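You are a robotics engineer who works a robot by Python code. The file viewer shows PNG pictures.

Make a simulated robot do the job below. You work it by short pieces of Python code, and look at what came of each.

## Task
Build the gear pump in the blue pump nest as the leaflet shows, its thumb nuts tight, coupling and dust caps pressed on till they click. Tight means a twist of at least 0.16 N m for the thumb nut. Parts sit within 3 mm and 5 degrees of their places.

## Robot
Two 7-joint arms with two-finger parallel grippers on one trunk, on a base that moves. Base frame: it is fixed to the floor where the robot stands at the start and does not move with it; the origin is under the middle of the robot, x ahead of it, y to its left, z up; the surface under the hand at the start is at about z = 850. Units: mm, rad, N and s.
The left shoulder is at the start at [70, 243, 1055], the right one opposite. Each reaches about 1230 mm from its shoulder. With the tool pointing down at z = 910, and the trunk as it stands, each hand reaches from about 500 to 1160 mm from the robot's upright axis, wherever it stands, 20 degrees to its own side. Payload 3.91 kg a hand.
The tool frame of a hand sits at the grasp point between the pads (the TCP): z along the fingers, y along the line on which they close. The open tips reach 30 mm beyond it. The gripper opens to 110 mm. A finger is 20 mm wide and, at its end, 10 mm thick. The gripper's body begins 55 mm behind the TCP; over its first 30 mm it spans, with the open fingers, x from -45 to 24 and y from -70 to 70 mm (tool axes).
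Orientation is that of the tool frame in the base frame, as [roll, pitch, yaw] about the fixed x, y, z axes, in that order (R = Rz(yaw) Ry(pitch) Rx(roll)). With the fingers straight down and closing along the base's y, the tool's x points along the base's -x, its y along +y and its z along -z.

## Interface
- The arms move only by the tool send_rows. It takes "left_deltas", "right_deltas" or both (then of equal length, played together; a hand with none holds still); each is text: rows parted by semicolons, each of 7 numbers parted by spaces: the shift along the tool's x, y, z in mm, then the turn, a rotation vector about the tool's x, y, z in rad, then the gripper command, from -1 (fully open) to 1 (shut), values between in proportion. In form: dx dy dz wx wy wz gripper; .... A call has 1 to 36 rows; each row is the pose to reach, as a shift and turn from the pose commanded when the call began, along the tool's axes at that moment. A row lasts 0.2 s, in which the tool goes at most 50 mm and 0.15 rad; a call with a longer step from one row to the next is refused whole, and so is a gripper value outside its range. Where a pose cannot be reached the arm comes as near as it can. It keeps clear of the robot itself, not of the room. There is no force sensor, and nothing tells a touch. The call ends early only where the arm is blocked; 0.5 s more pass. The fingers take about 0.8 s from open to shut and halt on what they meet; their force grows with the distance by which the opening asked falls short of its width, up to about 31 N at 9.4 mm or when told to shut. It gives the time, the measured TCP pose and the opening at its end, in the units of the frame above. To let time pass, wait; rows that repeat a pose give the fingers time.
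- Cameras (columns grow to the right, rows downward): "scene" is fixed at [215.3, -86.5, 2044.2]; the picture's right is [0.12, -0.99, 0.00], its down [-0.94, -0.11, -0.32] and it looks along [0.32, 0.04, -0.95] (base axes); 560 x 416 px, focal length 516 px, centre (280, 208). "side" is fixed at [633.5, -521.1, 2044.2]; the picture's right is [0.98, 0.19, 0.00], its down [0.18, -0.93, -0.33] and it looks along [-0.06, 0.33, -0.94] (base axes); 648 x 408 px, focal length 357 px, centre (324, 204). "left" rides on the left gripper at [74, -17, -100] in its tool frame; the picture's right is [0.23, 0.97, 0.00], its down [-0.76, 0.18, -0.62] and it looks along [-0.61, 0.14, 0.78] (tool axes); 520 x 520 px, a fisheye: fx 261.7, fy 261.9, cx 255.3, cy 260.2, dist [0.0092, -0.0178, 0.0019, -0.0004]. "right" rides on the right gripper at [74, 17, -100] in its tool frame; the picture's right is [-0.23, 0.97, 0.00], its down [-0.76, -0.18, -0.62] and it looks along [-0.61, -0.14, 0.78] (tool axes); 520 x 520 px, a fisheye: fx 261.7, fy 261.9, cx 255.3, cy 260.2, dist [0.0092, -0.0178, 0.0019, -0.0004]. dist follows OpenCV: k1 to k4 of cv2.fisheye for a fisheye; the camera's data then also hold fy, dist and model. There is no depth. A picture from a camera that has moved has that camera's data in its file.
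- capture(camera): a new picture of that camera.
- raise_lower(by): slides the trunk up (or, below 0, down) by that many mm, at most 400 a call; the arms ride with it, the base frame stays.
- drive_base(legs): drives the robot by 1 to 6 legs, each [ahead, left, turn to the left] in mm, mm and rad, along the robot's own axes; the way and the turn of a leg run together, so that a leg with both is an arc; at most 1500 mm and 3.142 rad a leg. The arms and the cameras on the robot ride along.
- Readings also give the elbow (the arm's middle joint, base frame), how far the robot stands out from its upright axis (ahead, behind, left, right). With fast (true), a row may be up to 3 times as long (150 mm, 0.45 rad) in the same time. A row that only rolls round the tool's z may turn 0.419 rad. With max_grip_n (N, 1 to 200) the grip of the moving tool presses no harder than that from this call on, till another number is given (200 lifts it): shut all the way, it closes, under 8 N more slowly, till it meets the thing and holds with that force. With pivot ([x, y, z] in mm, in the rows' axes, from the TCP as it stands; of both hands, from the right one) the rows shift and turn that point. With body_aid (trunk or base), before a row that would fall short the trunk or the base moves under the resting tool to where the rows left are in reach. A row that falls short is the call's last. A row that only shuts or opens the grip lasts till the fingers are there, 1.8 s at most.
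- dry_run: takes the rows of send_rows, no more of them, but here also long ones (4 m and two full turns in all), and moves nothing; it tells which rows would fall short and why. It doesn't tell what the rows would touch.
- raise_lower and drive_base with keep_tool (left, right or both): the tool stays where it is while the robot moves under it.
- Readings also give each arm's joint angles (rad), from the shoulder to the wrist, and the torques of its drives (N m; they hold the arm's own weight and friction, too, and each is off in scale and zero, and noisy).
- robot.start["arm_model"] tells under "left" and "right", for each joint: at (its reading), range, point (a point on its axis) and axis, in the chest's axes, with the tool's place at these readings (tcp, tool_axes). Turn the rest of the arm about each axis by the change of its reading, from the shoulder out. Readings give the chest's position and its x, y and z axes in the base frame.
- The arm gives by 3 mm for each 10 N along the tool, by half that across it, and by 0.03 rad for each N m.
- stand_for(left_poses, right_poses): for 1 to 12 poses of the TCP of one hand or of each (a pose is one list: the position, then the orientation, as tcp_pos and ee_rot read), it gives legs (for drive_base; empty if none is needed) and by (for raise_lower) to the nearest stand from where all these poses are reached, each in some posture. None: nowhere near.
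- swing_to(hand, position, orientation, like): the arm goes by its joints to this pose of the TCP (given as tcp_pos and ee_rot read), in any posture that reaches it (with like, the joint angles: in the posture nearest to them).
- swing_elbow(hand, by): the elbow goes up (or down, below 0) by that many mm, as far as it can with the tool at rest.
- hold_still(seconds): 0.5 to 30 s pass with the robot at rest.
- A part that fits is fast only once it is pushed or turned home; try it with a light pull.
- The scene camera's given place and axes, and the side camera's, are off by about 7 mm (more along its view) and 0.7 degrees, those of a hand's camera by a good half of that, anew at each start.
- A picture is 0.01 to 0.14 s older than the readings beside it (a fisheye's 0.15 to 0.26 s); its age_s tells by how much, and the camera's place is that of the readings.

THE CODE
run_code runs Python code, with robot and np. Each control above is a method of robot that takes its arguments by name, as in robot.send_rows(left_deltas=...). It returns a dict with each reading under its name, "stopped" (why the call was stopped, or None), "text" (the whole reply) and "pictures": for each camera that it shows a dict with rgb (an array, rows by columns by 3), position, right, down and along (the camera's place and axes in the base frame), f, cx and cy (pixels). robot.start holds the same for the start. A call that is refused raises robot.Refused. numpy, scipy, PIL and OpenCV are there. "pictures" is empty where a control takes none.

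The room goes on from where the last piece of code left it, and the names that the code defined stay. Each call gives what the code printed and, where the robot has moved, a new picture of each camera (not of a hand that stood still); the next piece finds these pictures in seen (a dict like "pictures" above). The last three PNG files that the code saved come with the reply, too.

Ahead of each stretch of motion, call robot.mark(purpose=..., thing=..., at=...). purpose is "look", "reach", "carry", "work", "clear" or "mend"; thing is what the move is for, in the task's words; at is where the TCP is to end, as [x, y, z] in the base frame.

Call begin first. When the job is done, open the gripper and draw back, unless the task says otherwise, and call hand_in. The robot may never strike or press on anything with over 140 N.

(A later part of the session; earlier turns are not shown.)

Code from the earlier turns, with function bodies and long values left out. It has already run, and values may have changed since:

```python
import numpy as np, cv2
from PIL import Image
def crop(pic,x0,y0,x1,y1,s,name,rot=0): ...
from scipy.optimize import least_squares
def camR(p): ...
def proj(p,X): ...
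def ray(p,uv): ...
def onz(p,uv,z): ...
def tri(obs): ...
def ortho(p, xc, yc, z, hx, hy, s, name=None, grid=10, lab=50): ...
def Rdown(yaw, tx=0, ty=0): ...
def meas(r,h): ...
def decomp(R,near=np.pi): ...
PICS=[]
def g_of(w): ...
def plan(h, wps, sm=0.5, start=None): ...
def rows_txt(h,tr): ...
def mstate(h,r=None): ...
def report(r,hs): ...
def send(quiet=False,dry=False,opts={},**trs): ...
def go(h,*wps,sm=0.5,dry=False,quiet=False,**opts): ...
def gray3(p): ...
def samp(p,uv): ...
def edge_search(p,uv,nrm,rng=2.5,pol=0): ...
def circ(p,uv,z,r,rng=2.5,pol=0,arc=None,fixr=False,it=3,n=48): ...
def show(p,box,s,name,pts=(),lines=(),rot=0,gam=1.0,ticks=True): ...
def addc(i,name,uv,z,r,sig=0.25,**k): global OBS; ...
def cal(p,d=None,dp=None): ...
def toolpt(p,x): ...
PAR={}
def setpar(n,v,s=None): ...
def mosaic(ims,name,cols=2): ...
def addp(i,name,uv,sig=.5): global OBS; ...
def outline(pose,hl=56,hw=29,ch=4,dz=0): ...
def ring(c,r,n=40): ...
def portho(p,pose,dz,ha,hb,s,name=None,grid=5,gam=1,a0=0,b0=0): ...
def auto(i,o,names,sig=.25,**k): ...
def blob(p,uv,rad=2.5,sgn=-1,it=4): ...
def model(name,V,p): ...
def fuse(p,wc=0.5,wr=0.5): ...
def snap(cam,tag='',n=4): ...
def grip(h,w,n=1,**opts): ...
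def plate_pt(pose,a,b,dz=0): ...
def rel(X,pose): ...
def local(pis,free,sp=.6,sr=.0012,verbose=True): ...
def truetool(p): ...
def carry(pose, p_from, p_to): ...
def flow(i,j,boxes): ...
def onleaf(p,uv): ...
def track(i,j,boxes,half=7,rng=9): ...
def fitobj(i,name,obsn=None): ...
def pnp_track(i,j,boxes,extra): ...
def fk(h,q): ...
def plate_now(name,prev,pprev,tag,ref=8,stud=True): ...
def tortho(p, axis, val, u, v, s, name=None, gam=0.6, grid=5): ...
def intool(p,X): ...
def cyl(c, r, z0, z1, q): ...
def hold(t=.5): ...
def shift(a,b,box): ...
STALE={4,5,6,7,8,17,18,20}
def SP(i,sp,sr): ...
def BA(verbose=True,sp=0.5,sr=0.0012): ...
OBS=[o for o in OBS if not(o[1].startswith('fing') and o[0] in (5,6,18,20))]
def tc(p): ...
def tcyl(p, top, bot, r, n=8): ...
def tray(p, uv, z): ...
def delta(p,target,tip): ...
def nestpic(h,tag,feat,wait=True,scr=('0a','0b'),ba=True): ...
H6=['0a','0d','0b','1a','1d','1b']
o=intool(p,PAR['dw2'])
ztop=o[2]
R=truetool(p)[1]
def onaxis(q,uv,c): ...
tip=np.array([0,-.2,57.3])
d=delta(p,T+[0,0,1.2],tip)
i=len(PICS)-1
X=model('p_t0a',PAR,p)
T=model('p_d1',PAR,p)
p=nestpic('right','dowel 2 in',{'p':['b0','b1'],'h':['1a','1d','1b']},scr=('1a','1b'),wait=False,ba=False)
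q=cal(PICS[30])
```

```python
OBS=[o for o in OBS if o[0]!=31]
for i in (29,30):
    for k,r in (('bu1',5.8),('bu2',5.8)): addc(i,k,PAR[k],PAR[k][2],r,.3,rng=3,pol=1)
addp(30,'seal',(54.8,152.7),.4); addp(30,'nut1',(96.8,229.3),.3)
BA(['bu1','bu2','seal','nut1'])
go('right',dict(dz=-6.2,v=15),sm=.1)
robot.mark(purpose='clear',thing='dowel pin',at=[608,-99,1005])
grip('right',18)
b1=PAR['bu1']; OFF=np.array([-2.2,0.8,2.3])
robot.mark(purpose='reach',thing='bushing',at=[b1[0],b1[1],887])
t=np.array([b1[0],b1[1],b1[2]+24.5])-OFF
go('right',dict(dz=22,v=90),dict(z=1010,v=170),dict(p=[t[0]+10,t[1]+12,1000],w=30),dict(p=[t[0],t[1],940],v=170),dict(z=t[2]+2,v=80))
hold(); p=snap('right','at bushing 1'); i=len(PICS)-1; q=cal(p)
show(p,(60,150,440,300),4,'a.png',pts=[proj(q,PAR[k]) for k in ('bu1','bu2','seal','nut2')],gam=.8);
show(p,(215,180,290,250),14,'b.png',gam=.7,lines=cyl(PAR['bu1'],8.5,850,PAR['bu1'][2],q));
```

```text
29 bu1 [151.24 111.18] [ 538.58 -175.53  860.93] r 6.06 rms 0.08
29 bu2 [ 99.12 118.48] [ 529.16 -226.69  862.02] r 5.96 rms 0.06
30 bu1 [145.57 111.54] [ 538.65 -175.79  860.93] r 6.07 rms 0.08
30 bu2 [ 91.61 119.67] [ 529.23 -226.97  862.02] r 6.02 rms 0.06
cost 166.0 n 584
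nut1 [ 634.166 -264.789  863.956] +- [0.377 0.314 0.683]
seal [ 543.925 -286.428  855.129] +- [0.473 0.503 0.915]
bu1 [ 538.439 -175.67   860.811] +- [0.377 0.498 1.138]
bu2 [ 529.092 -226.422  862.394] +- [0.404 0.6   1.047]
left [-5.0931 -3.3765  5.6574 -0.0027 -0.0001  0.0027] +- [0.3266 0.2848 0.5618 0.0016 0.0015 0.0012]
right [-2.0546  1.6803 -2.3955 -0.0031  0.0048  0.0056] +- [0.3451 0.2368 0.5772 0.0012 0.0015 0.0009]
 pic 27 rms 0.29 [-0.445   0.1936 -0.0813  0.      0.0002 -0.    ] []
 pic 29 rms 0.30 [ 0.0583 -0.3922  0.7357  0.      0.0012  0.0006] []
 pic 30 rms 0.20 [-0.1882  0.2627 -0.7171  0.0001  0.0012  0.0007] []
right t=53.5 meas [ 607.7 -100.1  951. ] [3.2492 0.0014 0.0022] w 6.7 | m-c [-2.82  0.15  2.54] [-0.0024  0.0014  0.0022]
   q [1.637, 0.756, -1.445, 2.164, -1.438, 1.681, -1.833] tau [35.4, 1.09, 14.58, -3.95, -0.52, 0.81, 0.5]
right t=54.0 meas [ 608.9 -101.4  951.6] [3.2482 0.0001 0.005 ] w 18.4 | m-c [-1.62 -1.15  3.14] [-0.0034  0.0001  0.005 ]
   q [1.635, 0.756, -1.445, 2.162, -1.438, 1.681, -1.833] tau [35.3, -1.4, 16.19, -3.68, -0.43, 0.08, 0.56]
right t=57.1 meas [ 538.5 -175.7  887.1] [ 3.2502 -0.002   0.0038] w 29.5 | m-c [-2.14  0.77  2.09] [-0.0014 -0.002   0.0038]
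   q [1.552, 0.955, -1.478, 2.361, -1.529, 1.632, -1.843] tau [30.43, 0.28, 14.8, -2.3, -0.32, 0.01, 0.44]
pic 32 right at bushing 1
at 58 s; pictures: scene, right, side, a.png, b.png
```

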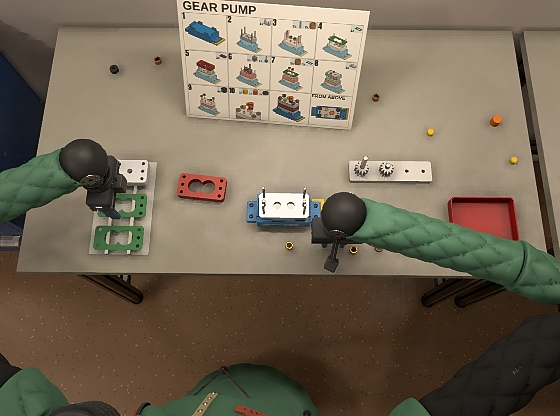

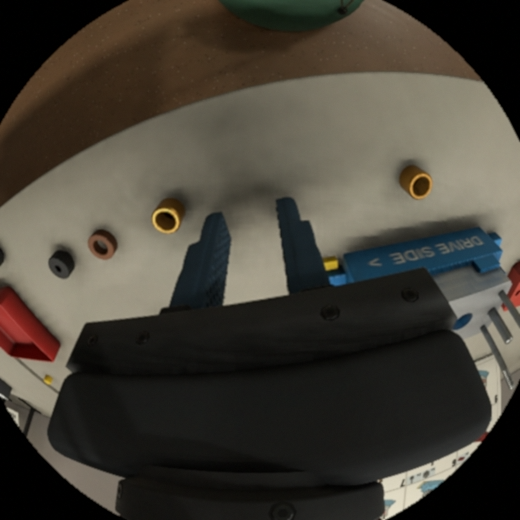

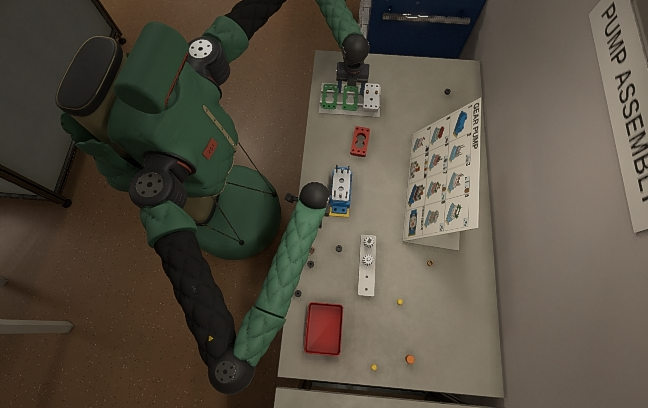

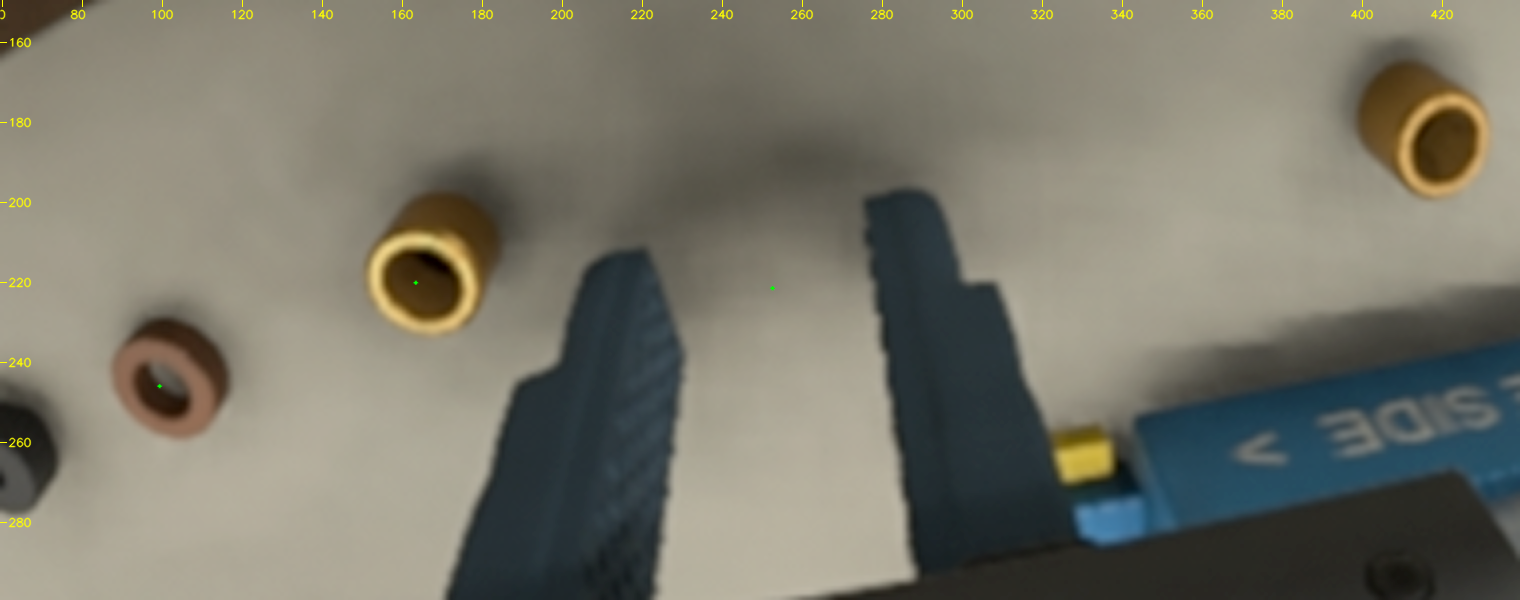

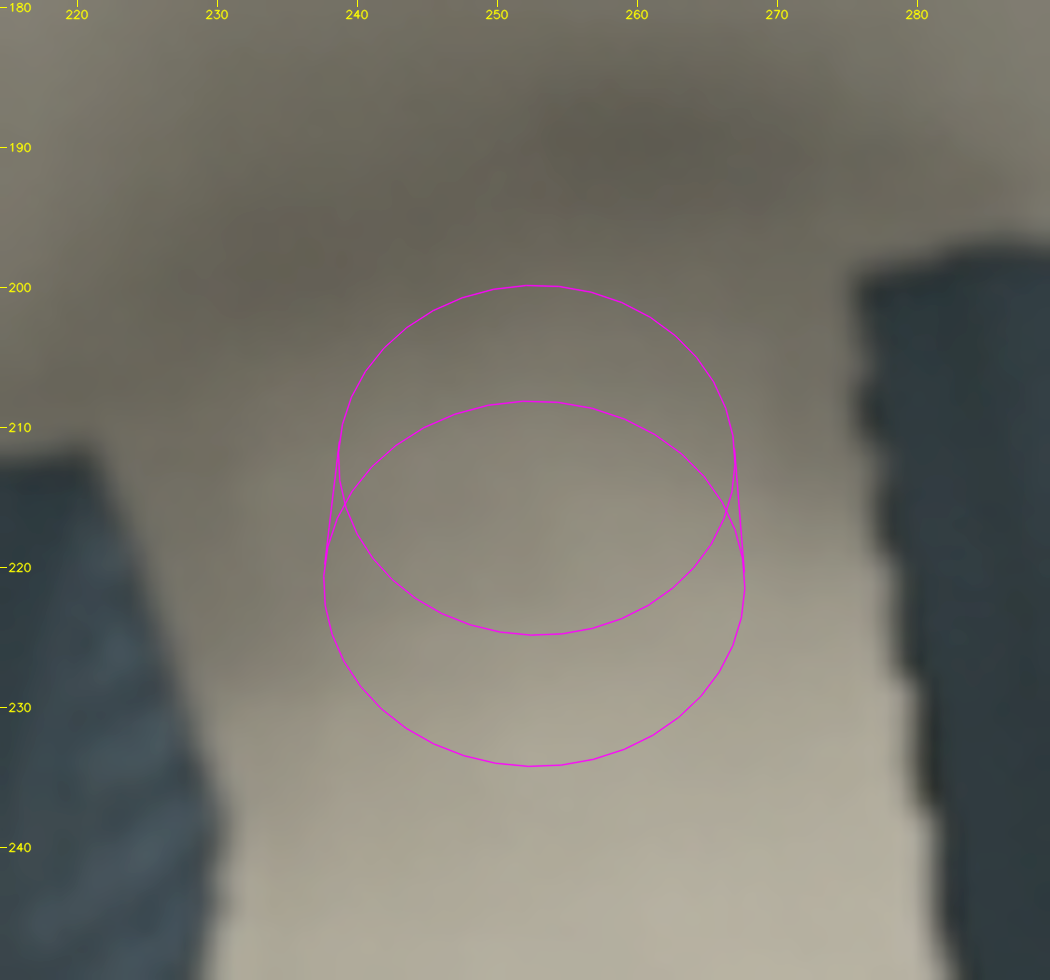

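```python
i=32; p=PICS[i]
addc(i,'bu2',(165.6,220),862.4,6,.3,rng=2,pol=1); addp(i,'seal',(100,246.5),.4)
setpar('bu1n',onz(cal(p),(421.3,185.5),862.4),30); addc(i,'bu1n',(421.3,185.5),862.4,6,.3,rng=2,pol=1)
s=snap('scene','bushing moved'); d=snap('side','bushing moved')
u=blob(s,proj(cal(s),PAR['bu1n']),2.5); print(u); addp(len(PICS)-2,'bu1n',u,.4)
for n_,uv in {'fing_1_-1':(221.3,210.8),'fing_-1_-1':(230.6,237.3),'fing_1_1':(275.2,198.9)}.items(): addp(i,n_,uv,.5)
BA(['bu1n','bu2','seal']); tc(p); print(rel(PAR['bu1n'],PAR['p']))
Image.fromarray(np.hstack([PICS[28]['rgb'],s['rgb']])).resize((1680,624),Image.LANCZOS).save('a.png')
mosaic([show(s,(240,175,340,260),8,None),show(d,(295,155,370,240),8,None)],'b.png')
q=cal(p); mosaic([show(p,(140,185,200,245),12,None,lines=cyl(PAR['bu2'],8.5,PAR['bu2'][2]-14,PAR['bu2'][2],q)),show(p,(385,150,445,210),12,None,lines=cyl(PAR['bu1n'],8.5,PAR['bu1n'][2]-14,PAR['bu1n'][2],q))],'c.png')
```

```text
32 bu2 [165.06 220.7 ] [ 529.59 -225.54  862.4 ] r 6.23 rms 0.04
32 bu1n [420.89 186.07] [522.49 -74.57 862.4 ] r 6.27 rms 0.05
pic 33 scene bushing moved
pic 34 side bushing moved
[288.80895829 244.34968608]
cost 170.7 n 598
seal [ 544.031 -286.264  855.411] +- [0.433 0.452 0.807]
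bu2 [ 529.218 -225.896  862.908] +- [0.385 0.437 0.874]
bu1n [521.932 -75.807 863.527] +- [0.773 0.969 1.665]
left [-5.1029 -3.3714  5.6822 -0.0028 -0.0001  0.0027] +- [0.3188 0.2838 0.5532 0.0015 0.0015 0.0012]
right [-2.0957  1.6623 -2.4139 -0.0033  0.0047  0.0056] +- [0.3347 0.2294 0.5733 0.0012 0.0015 0.0009]
 pic 30 rms 0.18 [-0.1695  0.3146 -0.7525  0.0001  0.0011  0.0008] []
 pic 32 rms 0.19 [-0.1693 -0.4976  0.0275  0.      0.     -0.0002] []
 pic 33 rms 0.16  []
true-cmd [-1.83 -0.1   2.47] [-0.0014 -0.0024  0.0029]
[ 12.98573634 -83.48121434 -43.90858976]
at 58 s; pictures: a.png, b.png, c.png
```

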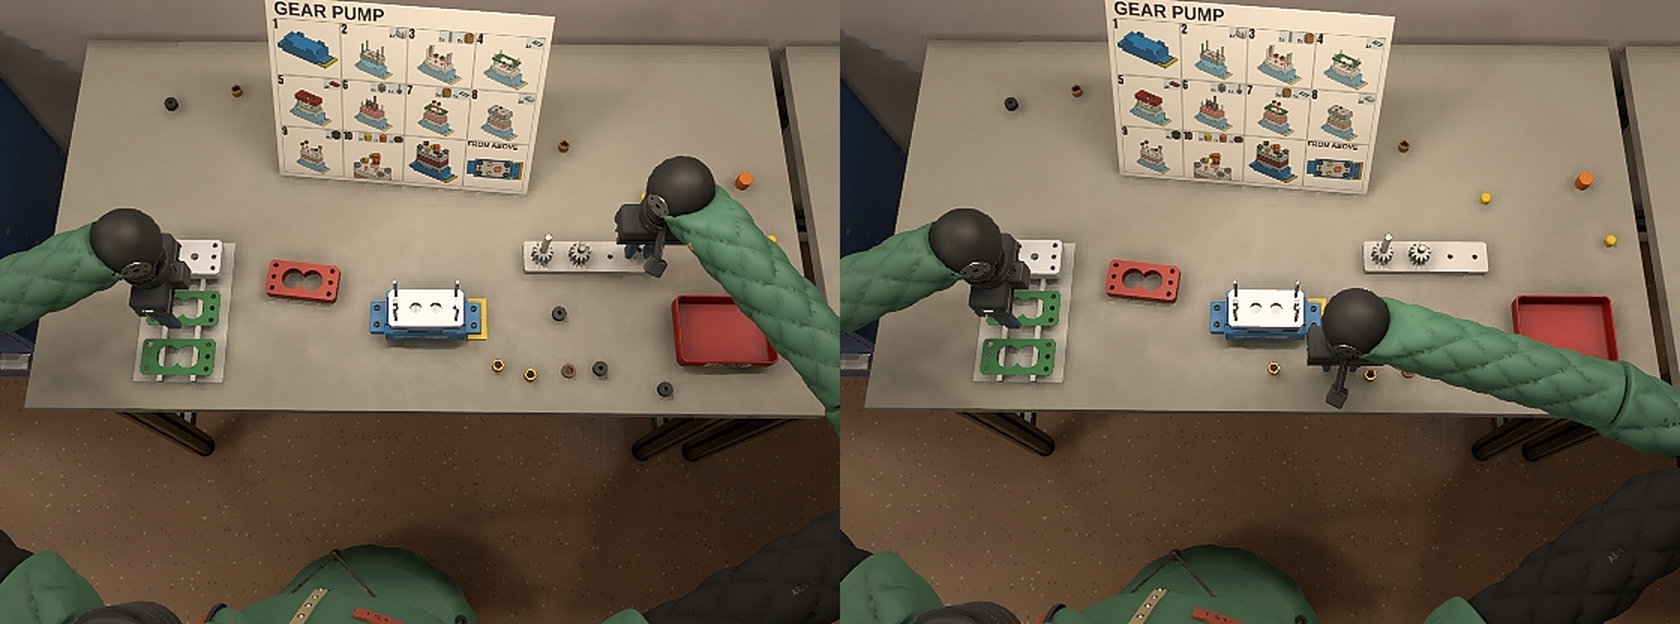

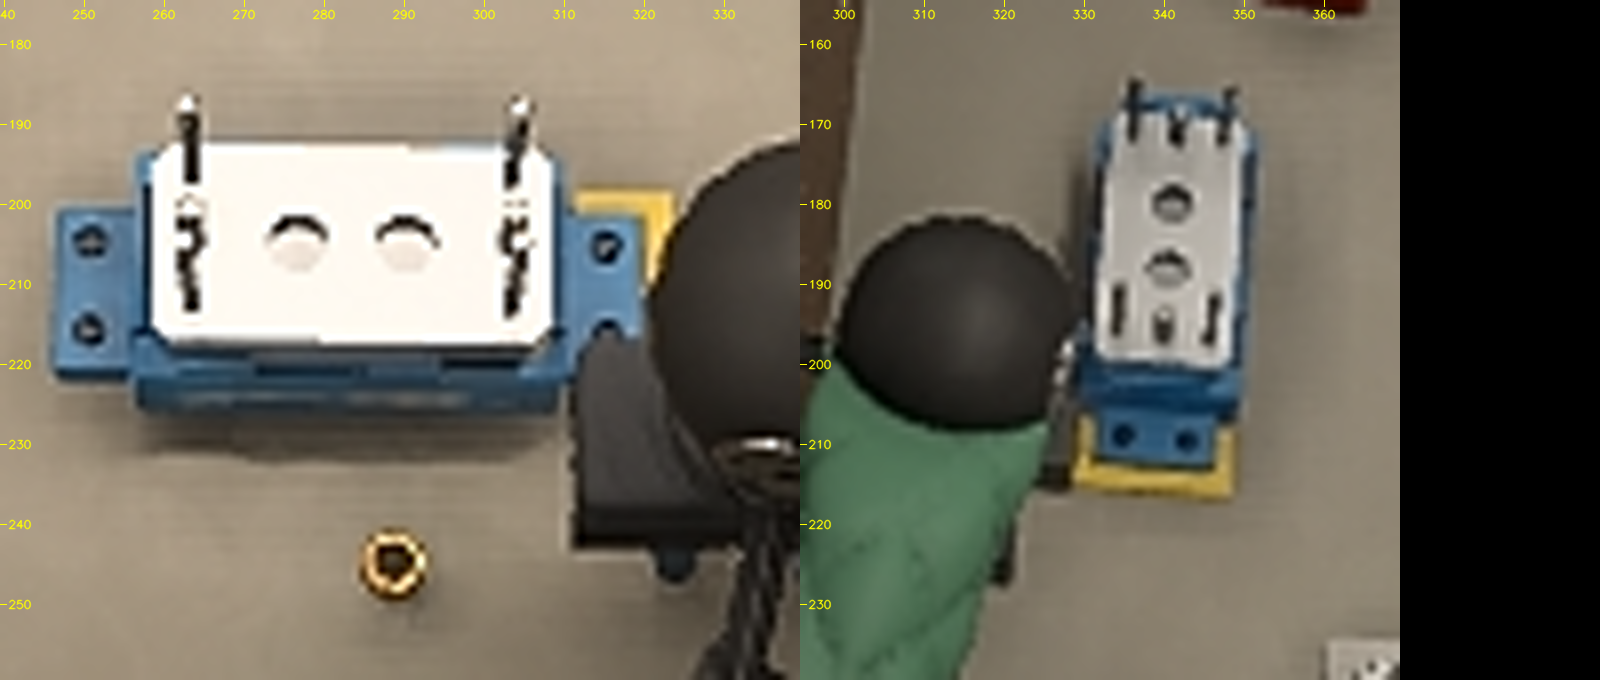

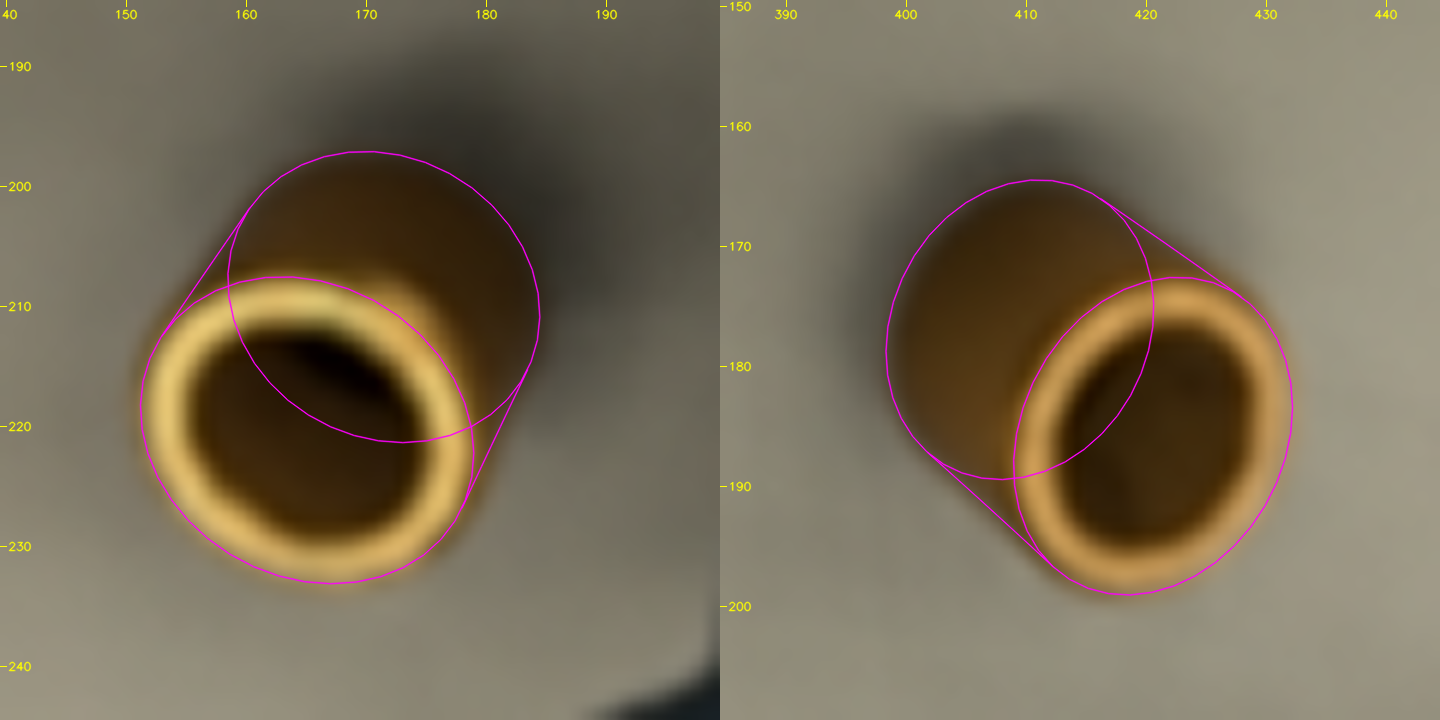

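```python
b1=PAR['bu1n']; d=delta(PICS[32],[b1[0],b1[1],863],[0,0,24]); print(d)
robot.mark(purpose='reach',thing='bushing',at=[b1[0],b1[1],887])
go('right',dict(dz=22,v=90),dict(dx=d[0],dy=d[1],v=150),dict(dz=-22+d[2],v=55),sm=.3)
hold(); p=snap('right','at bushing 1'); i=len(PICS)-1; q=cal(p)
addc(i,'bu1n',PAR['bu1n'],863,6.2,.3,rng=4,pol=1); addc(i,'bu2',PAR['bu2'],863,6.2,.3,rng=3,pol=1)
setpar('bu1n',[*PAR['bu1n'][:2],PAR['bu2'][2]],[10,10,.3]); BA(['bu1n','bu2']); tc(p); print(intool(p,PAR['bu1n'])); q=cal(p)
show(p,(215,180,290,250),14,'b.png',gam=.7,lines=cyl(PAR['bu1n'],8.5,PAR['bu1n'][2]-14,PAR['bu1n'][2],q));
```

```text
[-16.8044986  100.81777287  -0.48069091]
right t=59.6 meas [520.6 -74.2 885.1] [ 3.2502 -0.002   0.0038] w 29.5 | m-c [-3.23  1.45  0.57] [-0.0014 -0.002   0.0038]
   q [1.562, 0.728, -1.499, 2.344, -1.532, 1.625, -1.634] tau [34.67, -0.07, 14.48, -1.74, -0.44, -0.13, 0.52]
pic 35 right at bushing 1
35 bu1n [248.93 227.6 ] [522.01 -75.75 863.  ] r 6.28 rms 0.04
35 bu2 [ 57.32 263.24] [ 529.13 -226.29  863.  ] r 5.95 rms 0.12
cost 171.2 n 602
bu2 [ 529.198 -225.909  862.928] +- [0.37  0.399 0.694]
bu1n [522.123 -75.591 862.926] +- [0.402 0.373 0.288]
left [-5.1228 -3.3643  5.7317 -0.0027 -0.      0.0027] +- [0.3143 0.2835 0.4995 0.0015 0.0015 0.0012]
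right [-2.146   1.6498 -2.3473 -0.0033  0.0049  0.0056] +- [0.3222 0.2281 0.4882 0.0012 0.0014 0.0009]
 pic 32 rms 0.18 [-0.1715 -0.5756 -0.0282 -0.0001  0.     -0.    ] []
 pic 33 rms 0.17  []
 pic 35 rms 0.03 [ 0.1206  0.1438 -0.0855  0.0002 -0.      0.    ] []
true-cmd [-2.64  1.88  1.24] [-0.0006 -0.0019  0.0041]
[-0.82500001 -1.87339904 22.84485627]
at 60 s; pictures: scene, right, side, b.png
```

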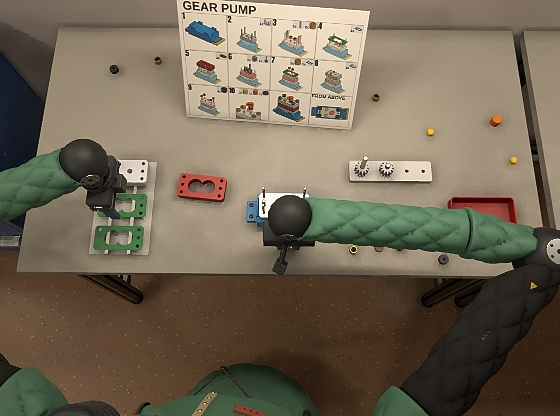

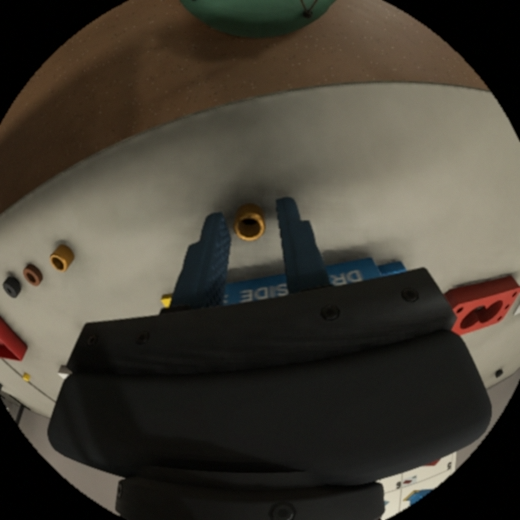

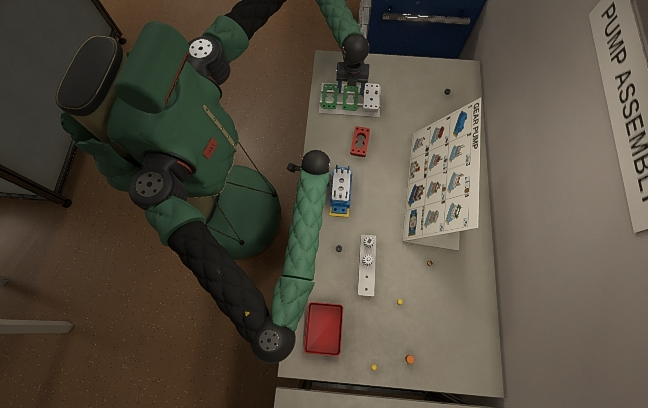

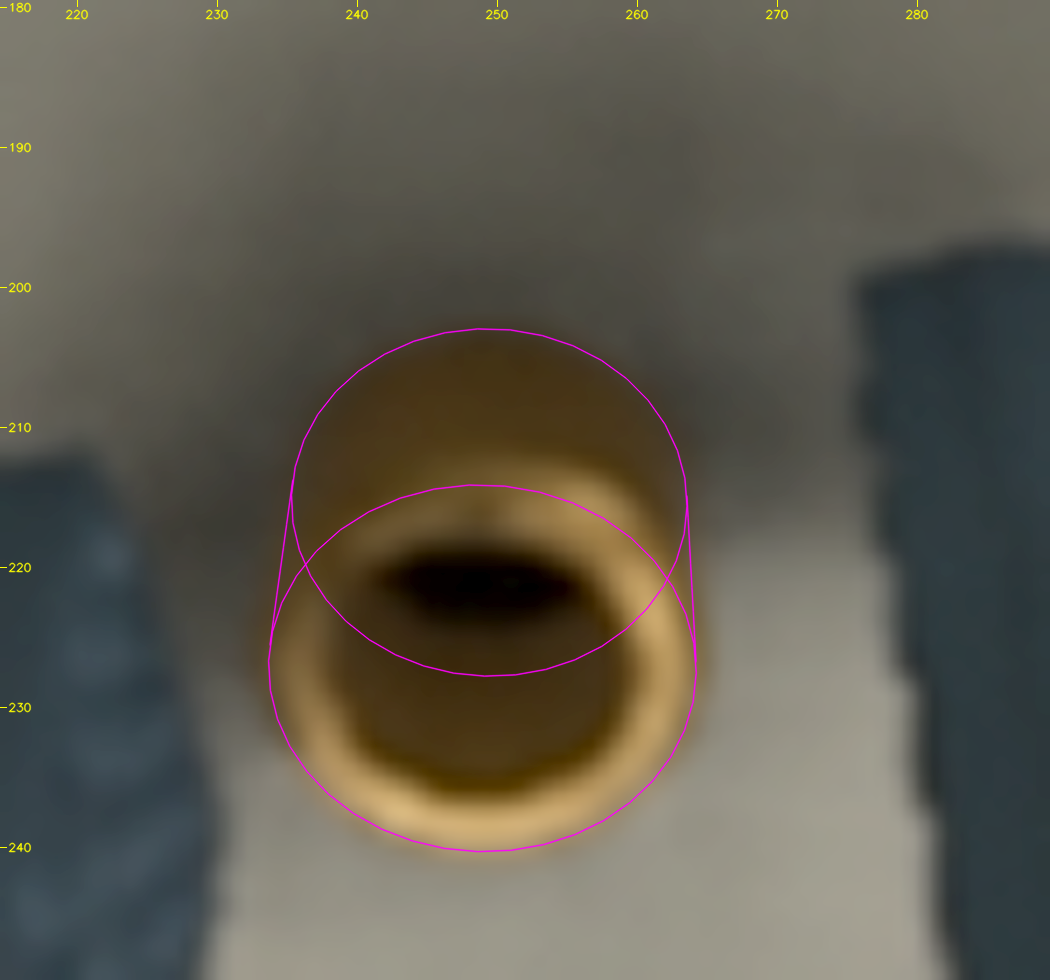

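```python
grip('right',0)
T=model('p_b0',PAR,p)
robot.mark(purpose='carry',thing='bushing',at=[T[0],T[1],938])
OFF=np.array([-2.0,1.0,2.0]); t=T+[-.8,0,36.8+4.5]-OFF
go('right',dict(z=958,v=130),dict(p=[t[0],t[1],960],v=130),dict(z=t[2],v=40),sm=.4)
hold(); p=snap('right','bushing 1 over bore'); i=len(PICS)-1; q=cal(p)
show(p,(120,110,400,290),5,'a.png',gam=.8,pts=[proj(q,model(k,PAR,p)) for k in ('p_t0a','p_t0b','p_t1a','p_t1b','ns_0a','ns_0b','ns_1a','ns_1b')],lines=[proj(q,ring(model(k,PAR,p),9.1)) for k in ('p_b0','p_b1')]);
```

```text
right t=60.7 meas [520.8 -74.7 885.3] [ 3.2502 -0.0042  0.0056] w 16.6 | m-c [-3.03  0.95  0.77] [-0.0014 -0.0042  0.0056]
   q [1.562, 0.73, -1.499, 2.344, -1.532, 1.625, -1.635] tau [33.75, 0.82, 13.77, -2.82, -0.48, 0.01, 0.63]
right t=63.1 meas [598.7 -40.3 948.8] [ 3.2532 -0.0035 -0.0014] w 16.6 | m-c [-4.29 -0.81  2.13] [ 0.0016 -0.0035 -0.0014]
   q [1.632, 0.635, -1.45, 2.14, -1.454, 1.676, -1.738] tau [38.77, -0.33, 16.27, -2.72, -0.37, -0.04, 0.54]
pic 36 right bushing 1 over bore
at 64 s; pictures: scene, right, side, a.png
```

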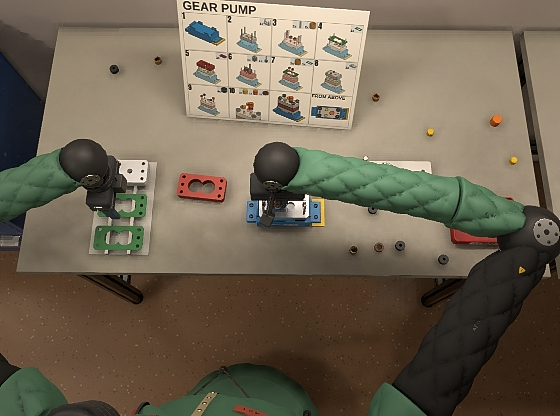

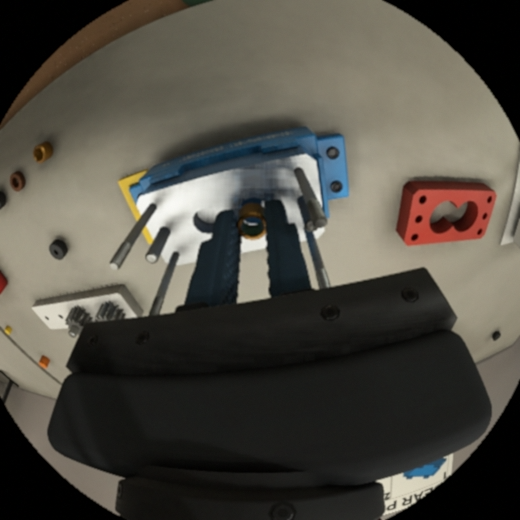

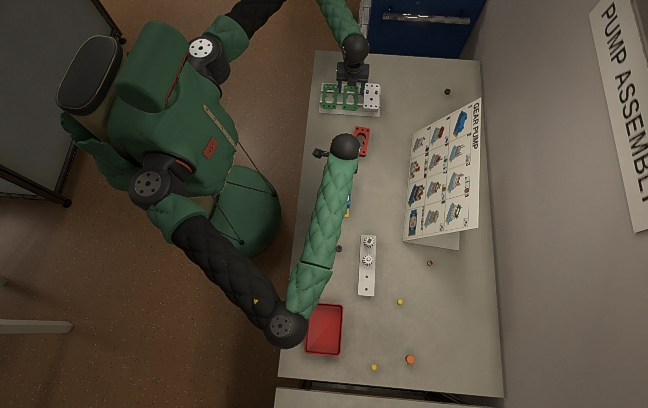

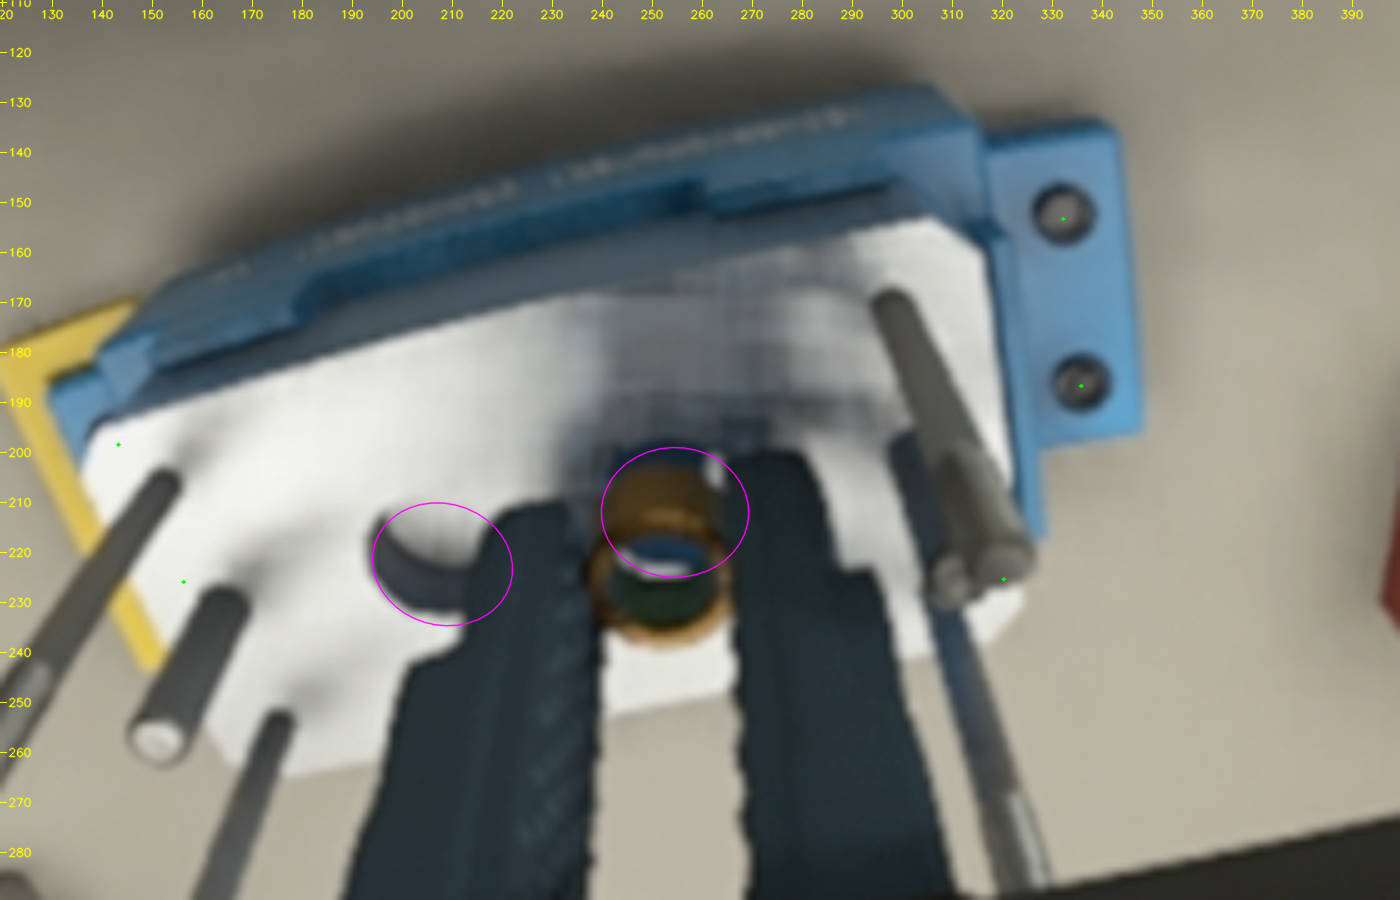

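```python
def curve_edges(q,X,rng=2.5,pol=0,ref=None):
    uv=proj(q,X); t=np.gradient(uv,axis=0); n=np.stack([t[:,1],-t[:,0]],1); n/=np.linalg.norm(n,axis=1)[:,None]
    if ref is not None: n*=np.sign(((uv-proj(q,ref))*n).sum(1))[:,None]
    off,m=edge_search(q,uv,n,rng,pol); return uv+off[:,None]*n,n,m,off
def rod(q,A,B,r,n=10,rng=2.5):
    # centre line points of a rod from its two silhouette edges
    ax=(B-A)/np.linalg.norm(B-A); d=A-q['position']; d-=ax*(d@ax); D=np.linalg.norm(d); u=d/D; v=np.cross(ax,u)
    C=A+np.linspace(0,1,n)[:,None]*(B-A); E=[]
    for s in (-1,1): E.append(curve_edges(q,C+r*(s*v*np.sqrt(1-(r/D)**2)-u*r/D),rng,0,C))
    nn=E[1][1]; off=(E[1][3]-E[0][3])/2; wd=(E[1][3]+E[0][3])/2; m=np.minimum(E[0][2],E[1][2])
    ok=(np.abs(wd+.3)<.8)&(m>6)
    return proj(q,C)+off[:,None]*nn,nn,ok,off,wd
def seg(a0,b0,a1,b1,dz=0,n=14): return np.stack([np.linspace(a0,a1,n),np.linspace(b0,b1,n),np.full(n,float(dz))],1)
def arc(a,b,r,t0,t1,dz=0,n=14): t=np.radians(np.linspace(t0,t1,n)); return np.stack([a+r*np.cos(t),b+r*np.sin(t),np.full(n,float(dz))],1)
def pp(pose,L): return np.array([plate_pt(pose,*l) for l in L])
def fitplate(p,pose0,rods=(),curves=(),pts=(),free=(0,1,3),prior=(1,1,.3,.01,.003,.003),rng=3,verbose=True):
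    # rods: (a,b,z0,z1,r); curves: (local points, bias px toward outside of ref, ref local point); pts: (local point, uv, sigma)
    q=cal(p); pose=np.array(pose0,float); free=list(free); prior=np.array(prior)
    for it in range(3):
        M=[]; r_=rng if it==0 else 1.5
        for a,b,z0,z1,r in rods:
            uv,nn,ok,off,wd=rod(q,plate_pt(pose,a,b,z0),plate_pt(pose,a,b,z1),r,rng=r_)
            L=np.stack([np.full(10,a),np.full(10,b),np.linspace(z0,z1,10)],1); M.append((L[ok],uv[ok],nn[ok],.3,'rod%+d%+d'%(a,b)))
        for k,(L,bias,ref) in enumerate(curves):
            uv,nn,m,off=curve_edges(q,pp(pose,L),r_,0,plate_pt(pose,*ref)); ok=m>8; M.append((L[ok],(uv-bias*nn)[ok],nn[ok],.7,'c%d'%k))
        M=[m for m in M if len(m[0])]
        def res(x,det=False):
            ps=pose.copy(); ps[free]=x
            R=[((proj(q,pp(ps,L))-uv)*nn).sum(1)/s for L,uv,nn,s,_ in M]
            P2=[(proj(q,plate_pt(ps,*l))-uv)/s for l,uv,s in pts]
            if det: return [(m[4],len(r),round(float(np.median(r)*m[3]),2)) for m,r in zip(M,R)]+[np.round(e*x_[2],2).tolist() for e,x_ in zip(P2,pts)]
            return np.concatenate(R+P2+[(x-np.array(pose0)[free])/prior[free]])
        s=least_squares(res,pose[free],loss='soft_l1',x_scale='jac'); pose[free]=s.x
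    if verbose: print('pose',np.round(pose,3),'+-',np.round(np.sqrt(np.diag(np.linalg.inv(s.jac.T@s.jac))),3),res(s.x,True))
    fitplate.pts=np.vstack([m[1] for m in M]) if M else []
    return pose
def loc(i,feat,scr,ba=True):
    import io,contextlib
    p=PICS[i]
    with contextlib.redirect_stdout(io.StringIO()):
        for rng in (3.5,1.5):
            for o,fs in feat.items(): auto(i,o,fs,rng=rng)
            for k in scr: X=model('ns_'+k,PAR,p); addc(i,'ns_'+k,X,X[2],5,pol=1,rng=rng)
            local([i],[],verbose=False)
    if ba: BA(['n'])
    tc(p)
LL,WW,BC=PAR['geo']; print(LL,WW,BC)
loc(36,{'h':H6},('0a','0b')); p=PICS[36]
print('old',PAR['p'])
PP=fitplate(p,PAR['p'],rods=[(LL,-WW,4,36,2.5),(LL,WW,4,36,2.5),(-LL,-WW,4,30,2.5),(-LL,WW,12,36,2.5)],curves=[(seg(-45,-29,45,-29),.3,(0,0,0)),(arc(BC,0,9.1,10,100),-.4,(BC,0,0)),(seg(-57,-22,-57,5),.3,(0,0,0))])
q=cal(p); show(p,(100,110,400,320),4.5,'a.png',gam=.8,pts=fitplate.pts,lines=[proj(q,outline(PP,57,29,5))]+[proj(q,ring(plate_pt(PP,a,0),9.1)) for a in (-BC,BC)])
def heldring(p,z,r,uv,**k):
    q=cal(p); X=toolpt(p,tray(p,uv,z)); t,R=truetool(p); zz=(t+R@tray(p,uv,z))[2]
    c=circ(q,np.array(uv,float),zz,r,**k); return intool(p,c['c']),c['r'],c['rms']
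print(heldring(p,22.85,6.2,(252,226),rng=2,pol=1,arc=(-80,80),fixr=True),heldring(p,22.85,8.5,(252,226),rng=2,arc=(-50,50),fixr=True))
mosaic([show(p,(230,190,275,245),14,None,gam=.6),show(p,(230,190,275,245),14,None,gam=.6,lines=tcyl(p,[-.5,0,22.85],[-.5,0,36.85],8.5)+tcyl(p,[-.5,0,22.85],[-.5,0,36.85],6.2)[2:]+[(proj(q,ring(plate_pt(PP,-BC,0),9.1)),1)])],'b.png')
```

```text
45.9637967467761 19.505220112944347 15.294365057411135
cost 177.2 n 618
n [603.548 -53.205 881.967   0.109] +- [0.284 0.189 0.715 0.001]
left [-5.1462 -3.3802  5.7405 -0.0028  0.0001  0.0026] +- [0.3137 0.2832 0.499  0.0015 0.0015 0.0012]
right [-2.1944  1.6774 -2.3109 -0.0031  0.005   0.0057] +- [0.3195 0.2234 0.4875 0.0011 0.0014 0.0009]
 pic 29 rms 0.30 [-0.0025 -0.3226  0.7703  0.0002  0.0012  0.0007] [('p_t0b', [0.2, 1.3])]
 pic 33 rms 0.16  []
 pic 35 rms 0.03 [ 0.1021  0.1162 -0.0779  0.0001 -0.     -0.    ] []
 pic 36 rms 0.10 [ 0.6068 -0.0325 -0.4037 -0.0006 -0.0001 -0.001 ] []
true-cmd [-2.33 -0.16  1.9 ] [-0.0002 -0.0036 -0.0017]
old [603.42347724 -53.67958087 907.42303728   0.11066345]
pose [602.452 -54.077 907.423   0.105] +- [0.067 0.043 0.002] [('rod+45-19', 10, 0.0), ('rod+45+19', 10, 0.09), ('rod-45-19', 10, 0.0), ('rod-45+19', 10, -0.1), ('c0', 13, 0.1), ('c1', 13, -0.25), ('c2', 14, 0.07)]
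(array([-1.1005611 , -0.20472013, 22.85202388]), 6.2, 0.10583015279317591) (array([-0.40894319,  0.17206887, 22.84973981]), 8.5, 0.16681157039927338)
at 64 s; pictures: a.png, b.png
```

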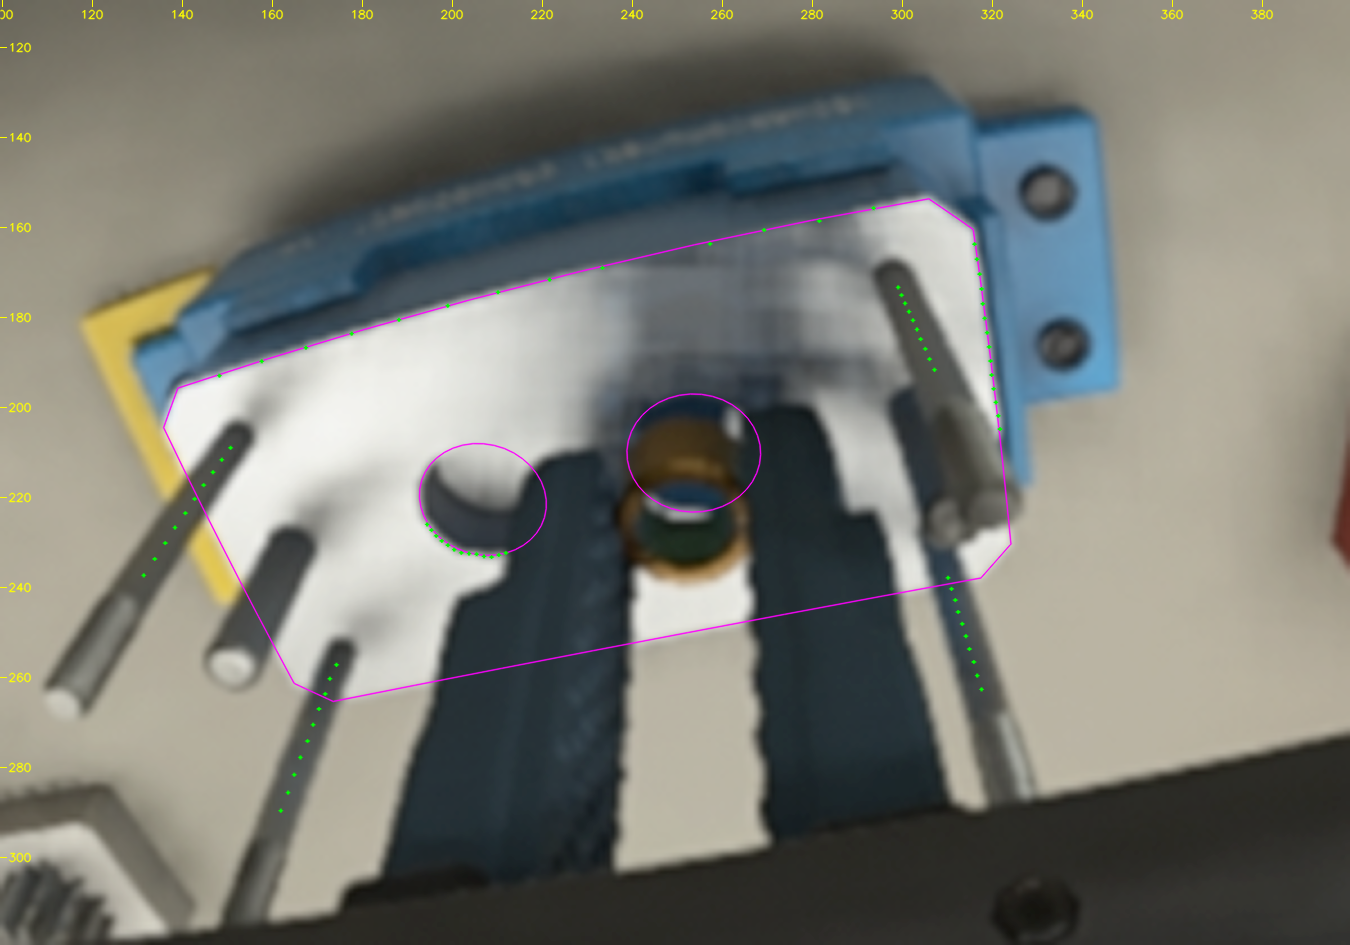

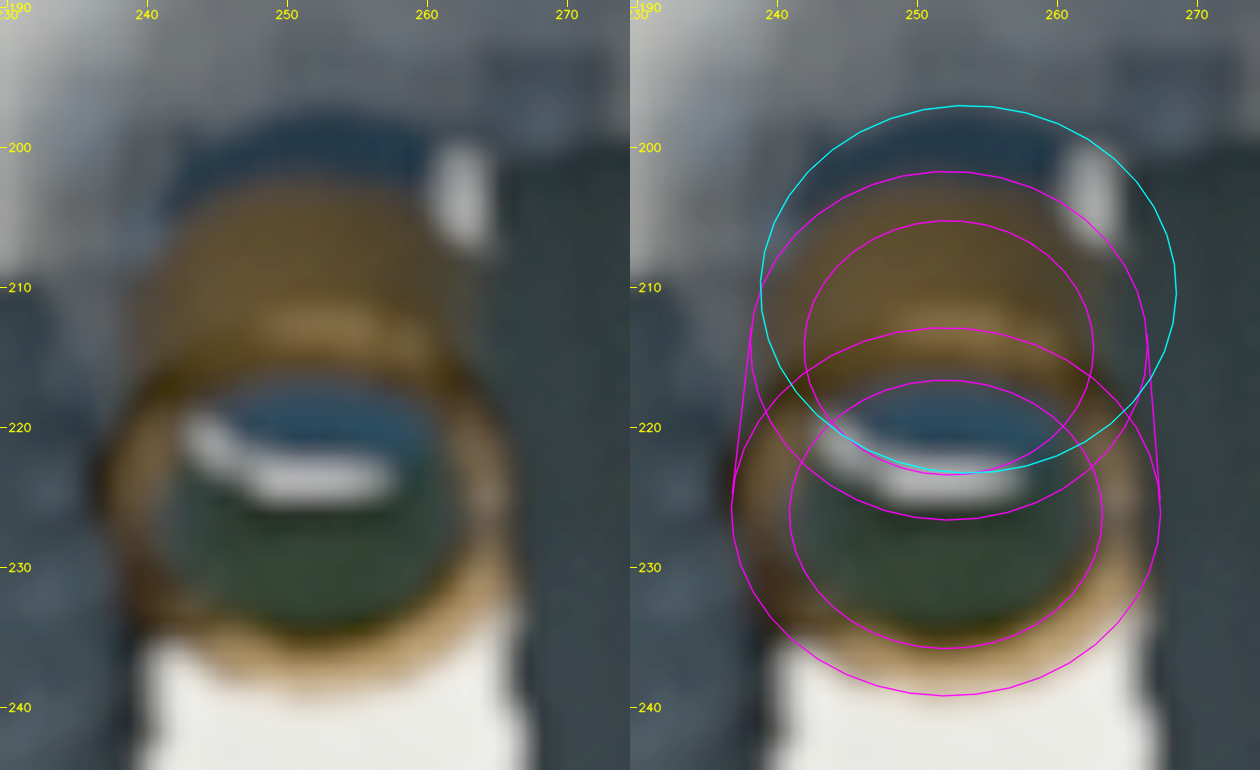

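```python
tip=np.array([-.5,0,36.85]); d=delta(p,plate_pt(PP,-BC,0,1.2),tip); print(d)
go('right',dict(dx=d[0],dy=d[1],dz=d[2],t=.4),sm=.2)
hold(); p=snap('right','bushing 1 at rim'); i=len(PICS)-1; loc(i,{'h':H6},('0a','0b'),ba=False)
F0=dict(rods=[(LL,-WW,4,36,2.5),(LL,WW,4,36,2.5),(-LL,-WW,4,30,2.5),(-LL,WW,12,36,2.5)],curves=[(seg(-45,-29,45,-29),.3,(0,0,0)),(arc(BC,0,9.1,10,100),-.4,(BC,0,0)),(seg(-57,-22,-57,5),.3,(0,0,0))])
PP=fitplate(p,PP,**F0); d=delta(p,plate_pt(PP,-BC,0),tip); print('delta',d); q=cal(p)
mosaic([show(p,(230,190,275,245),14,None,gam=.6),show(p,(230,190,275,245),14,None,gam=.6,lines=tcyl(p,[-.5,0,22.85],[-.5,0,36.85],8.5)+[(proj(q,ring(plate_pt(PP,-BC,0),9.1)),1)])],'b.png')
```

```text
[-0.37538707  0.85965011 -3.09701452]
right t=64.6 meas [599.7 -38.8 942.9] [ 3.2532 -0.0035 -0.0014] w 16.6 | m-c [-2.92 -0.17 -0.67] [ 0.0016 -0.0035 -0.0014]
   q [1.627, 0.635, -1.454, 2.142, -1.459, 1.674, -1.737] tau [37.86, 0.14, 15.64, -2.75, -0.42, 0.0, 0.44]
pic 37 right bushing 1 at rim
true-cmd [-2.32 -0.25  1.23] [-0.0005 -0.0023 -0.0005]
pose [602.682 -53.831 907.423   0.107] +- [0.067 0.043 0.002] [('rod+45-19', 10, -0.11), ('rod+45+19', 10, 0.08), ('rod-45-19', 9, 0.01), ('rod-45+19', 10, -0.0), ('c0', 14, -0.14), ('c1', 14, 0.3), ('c2', 14, 0.2)]
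delta [ 0.24508731  0.29209322 -0.53370886]
at 65 s; pictures: scene, right, side, b.png
```

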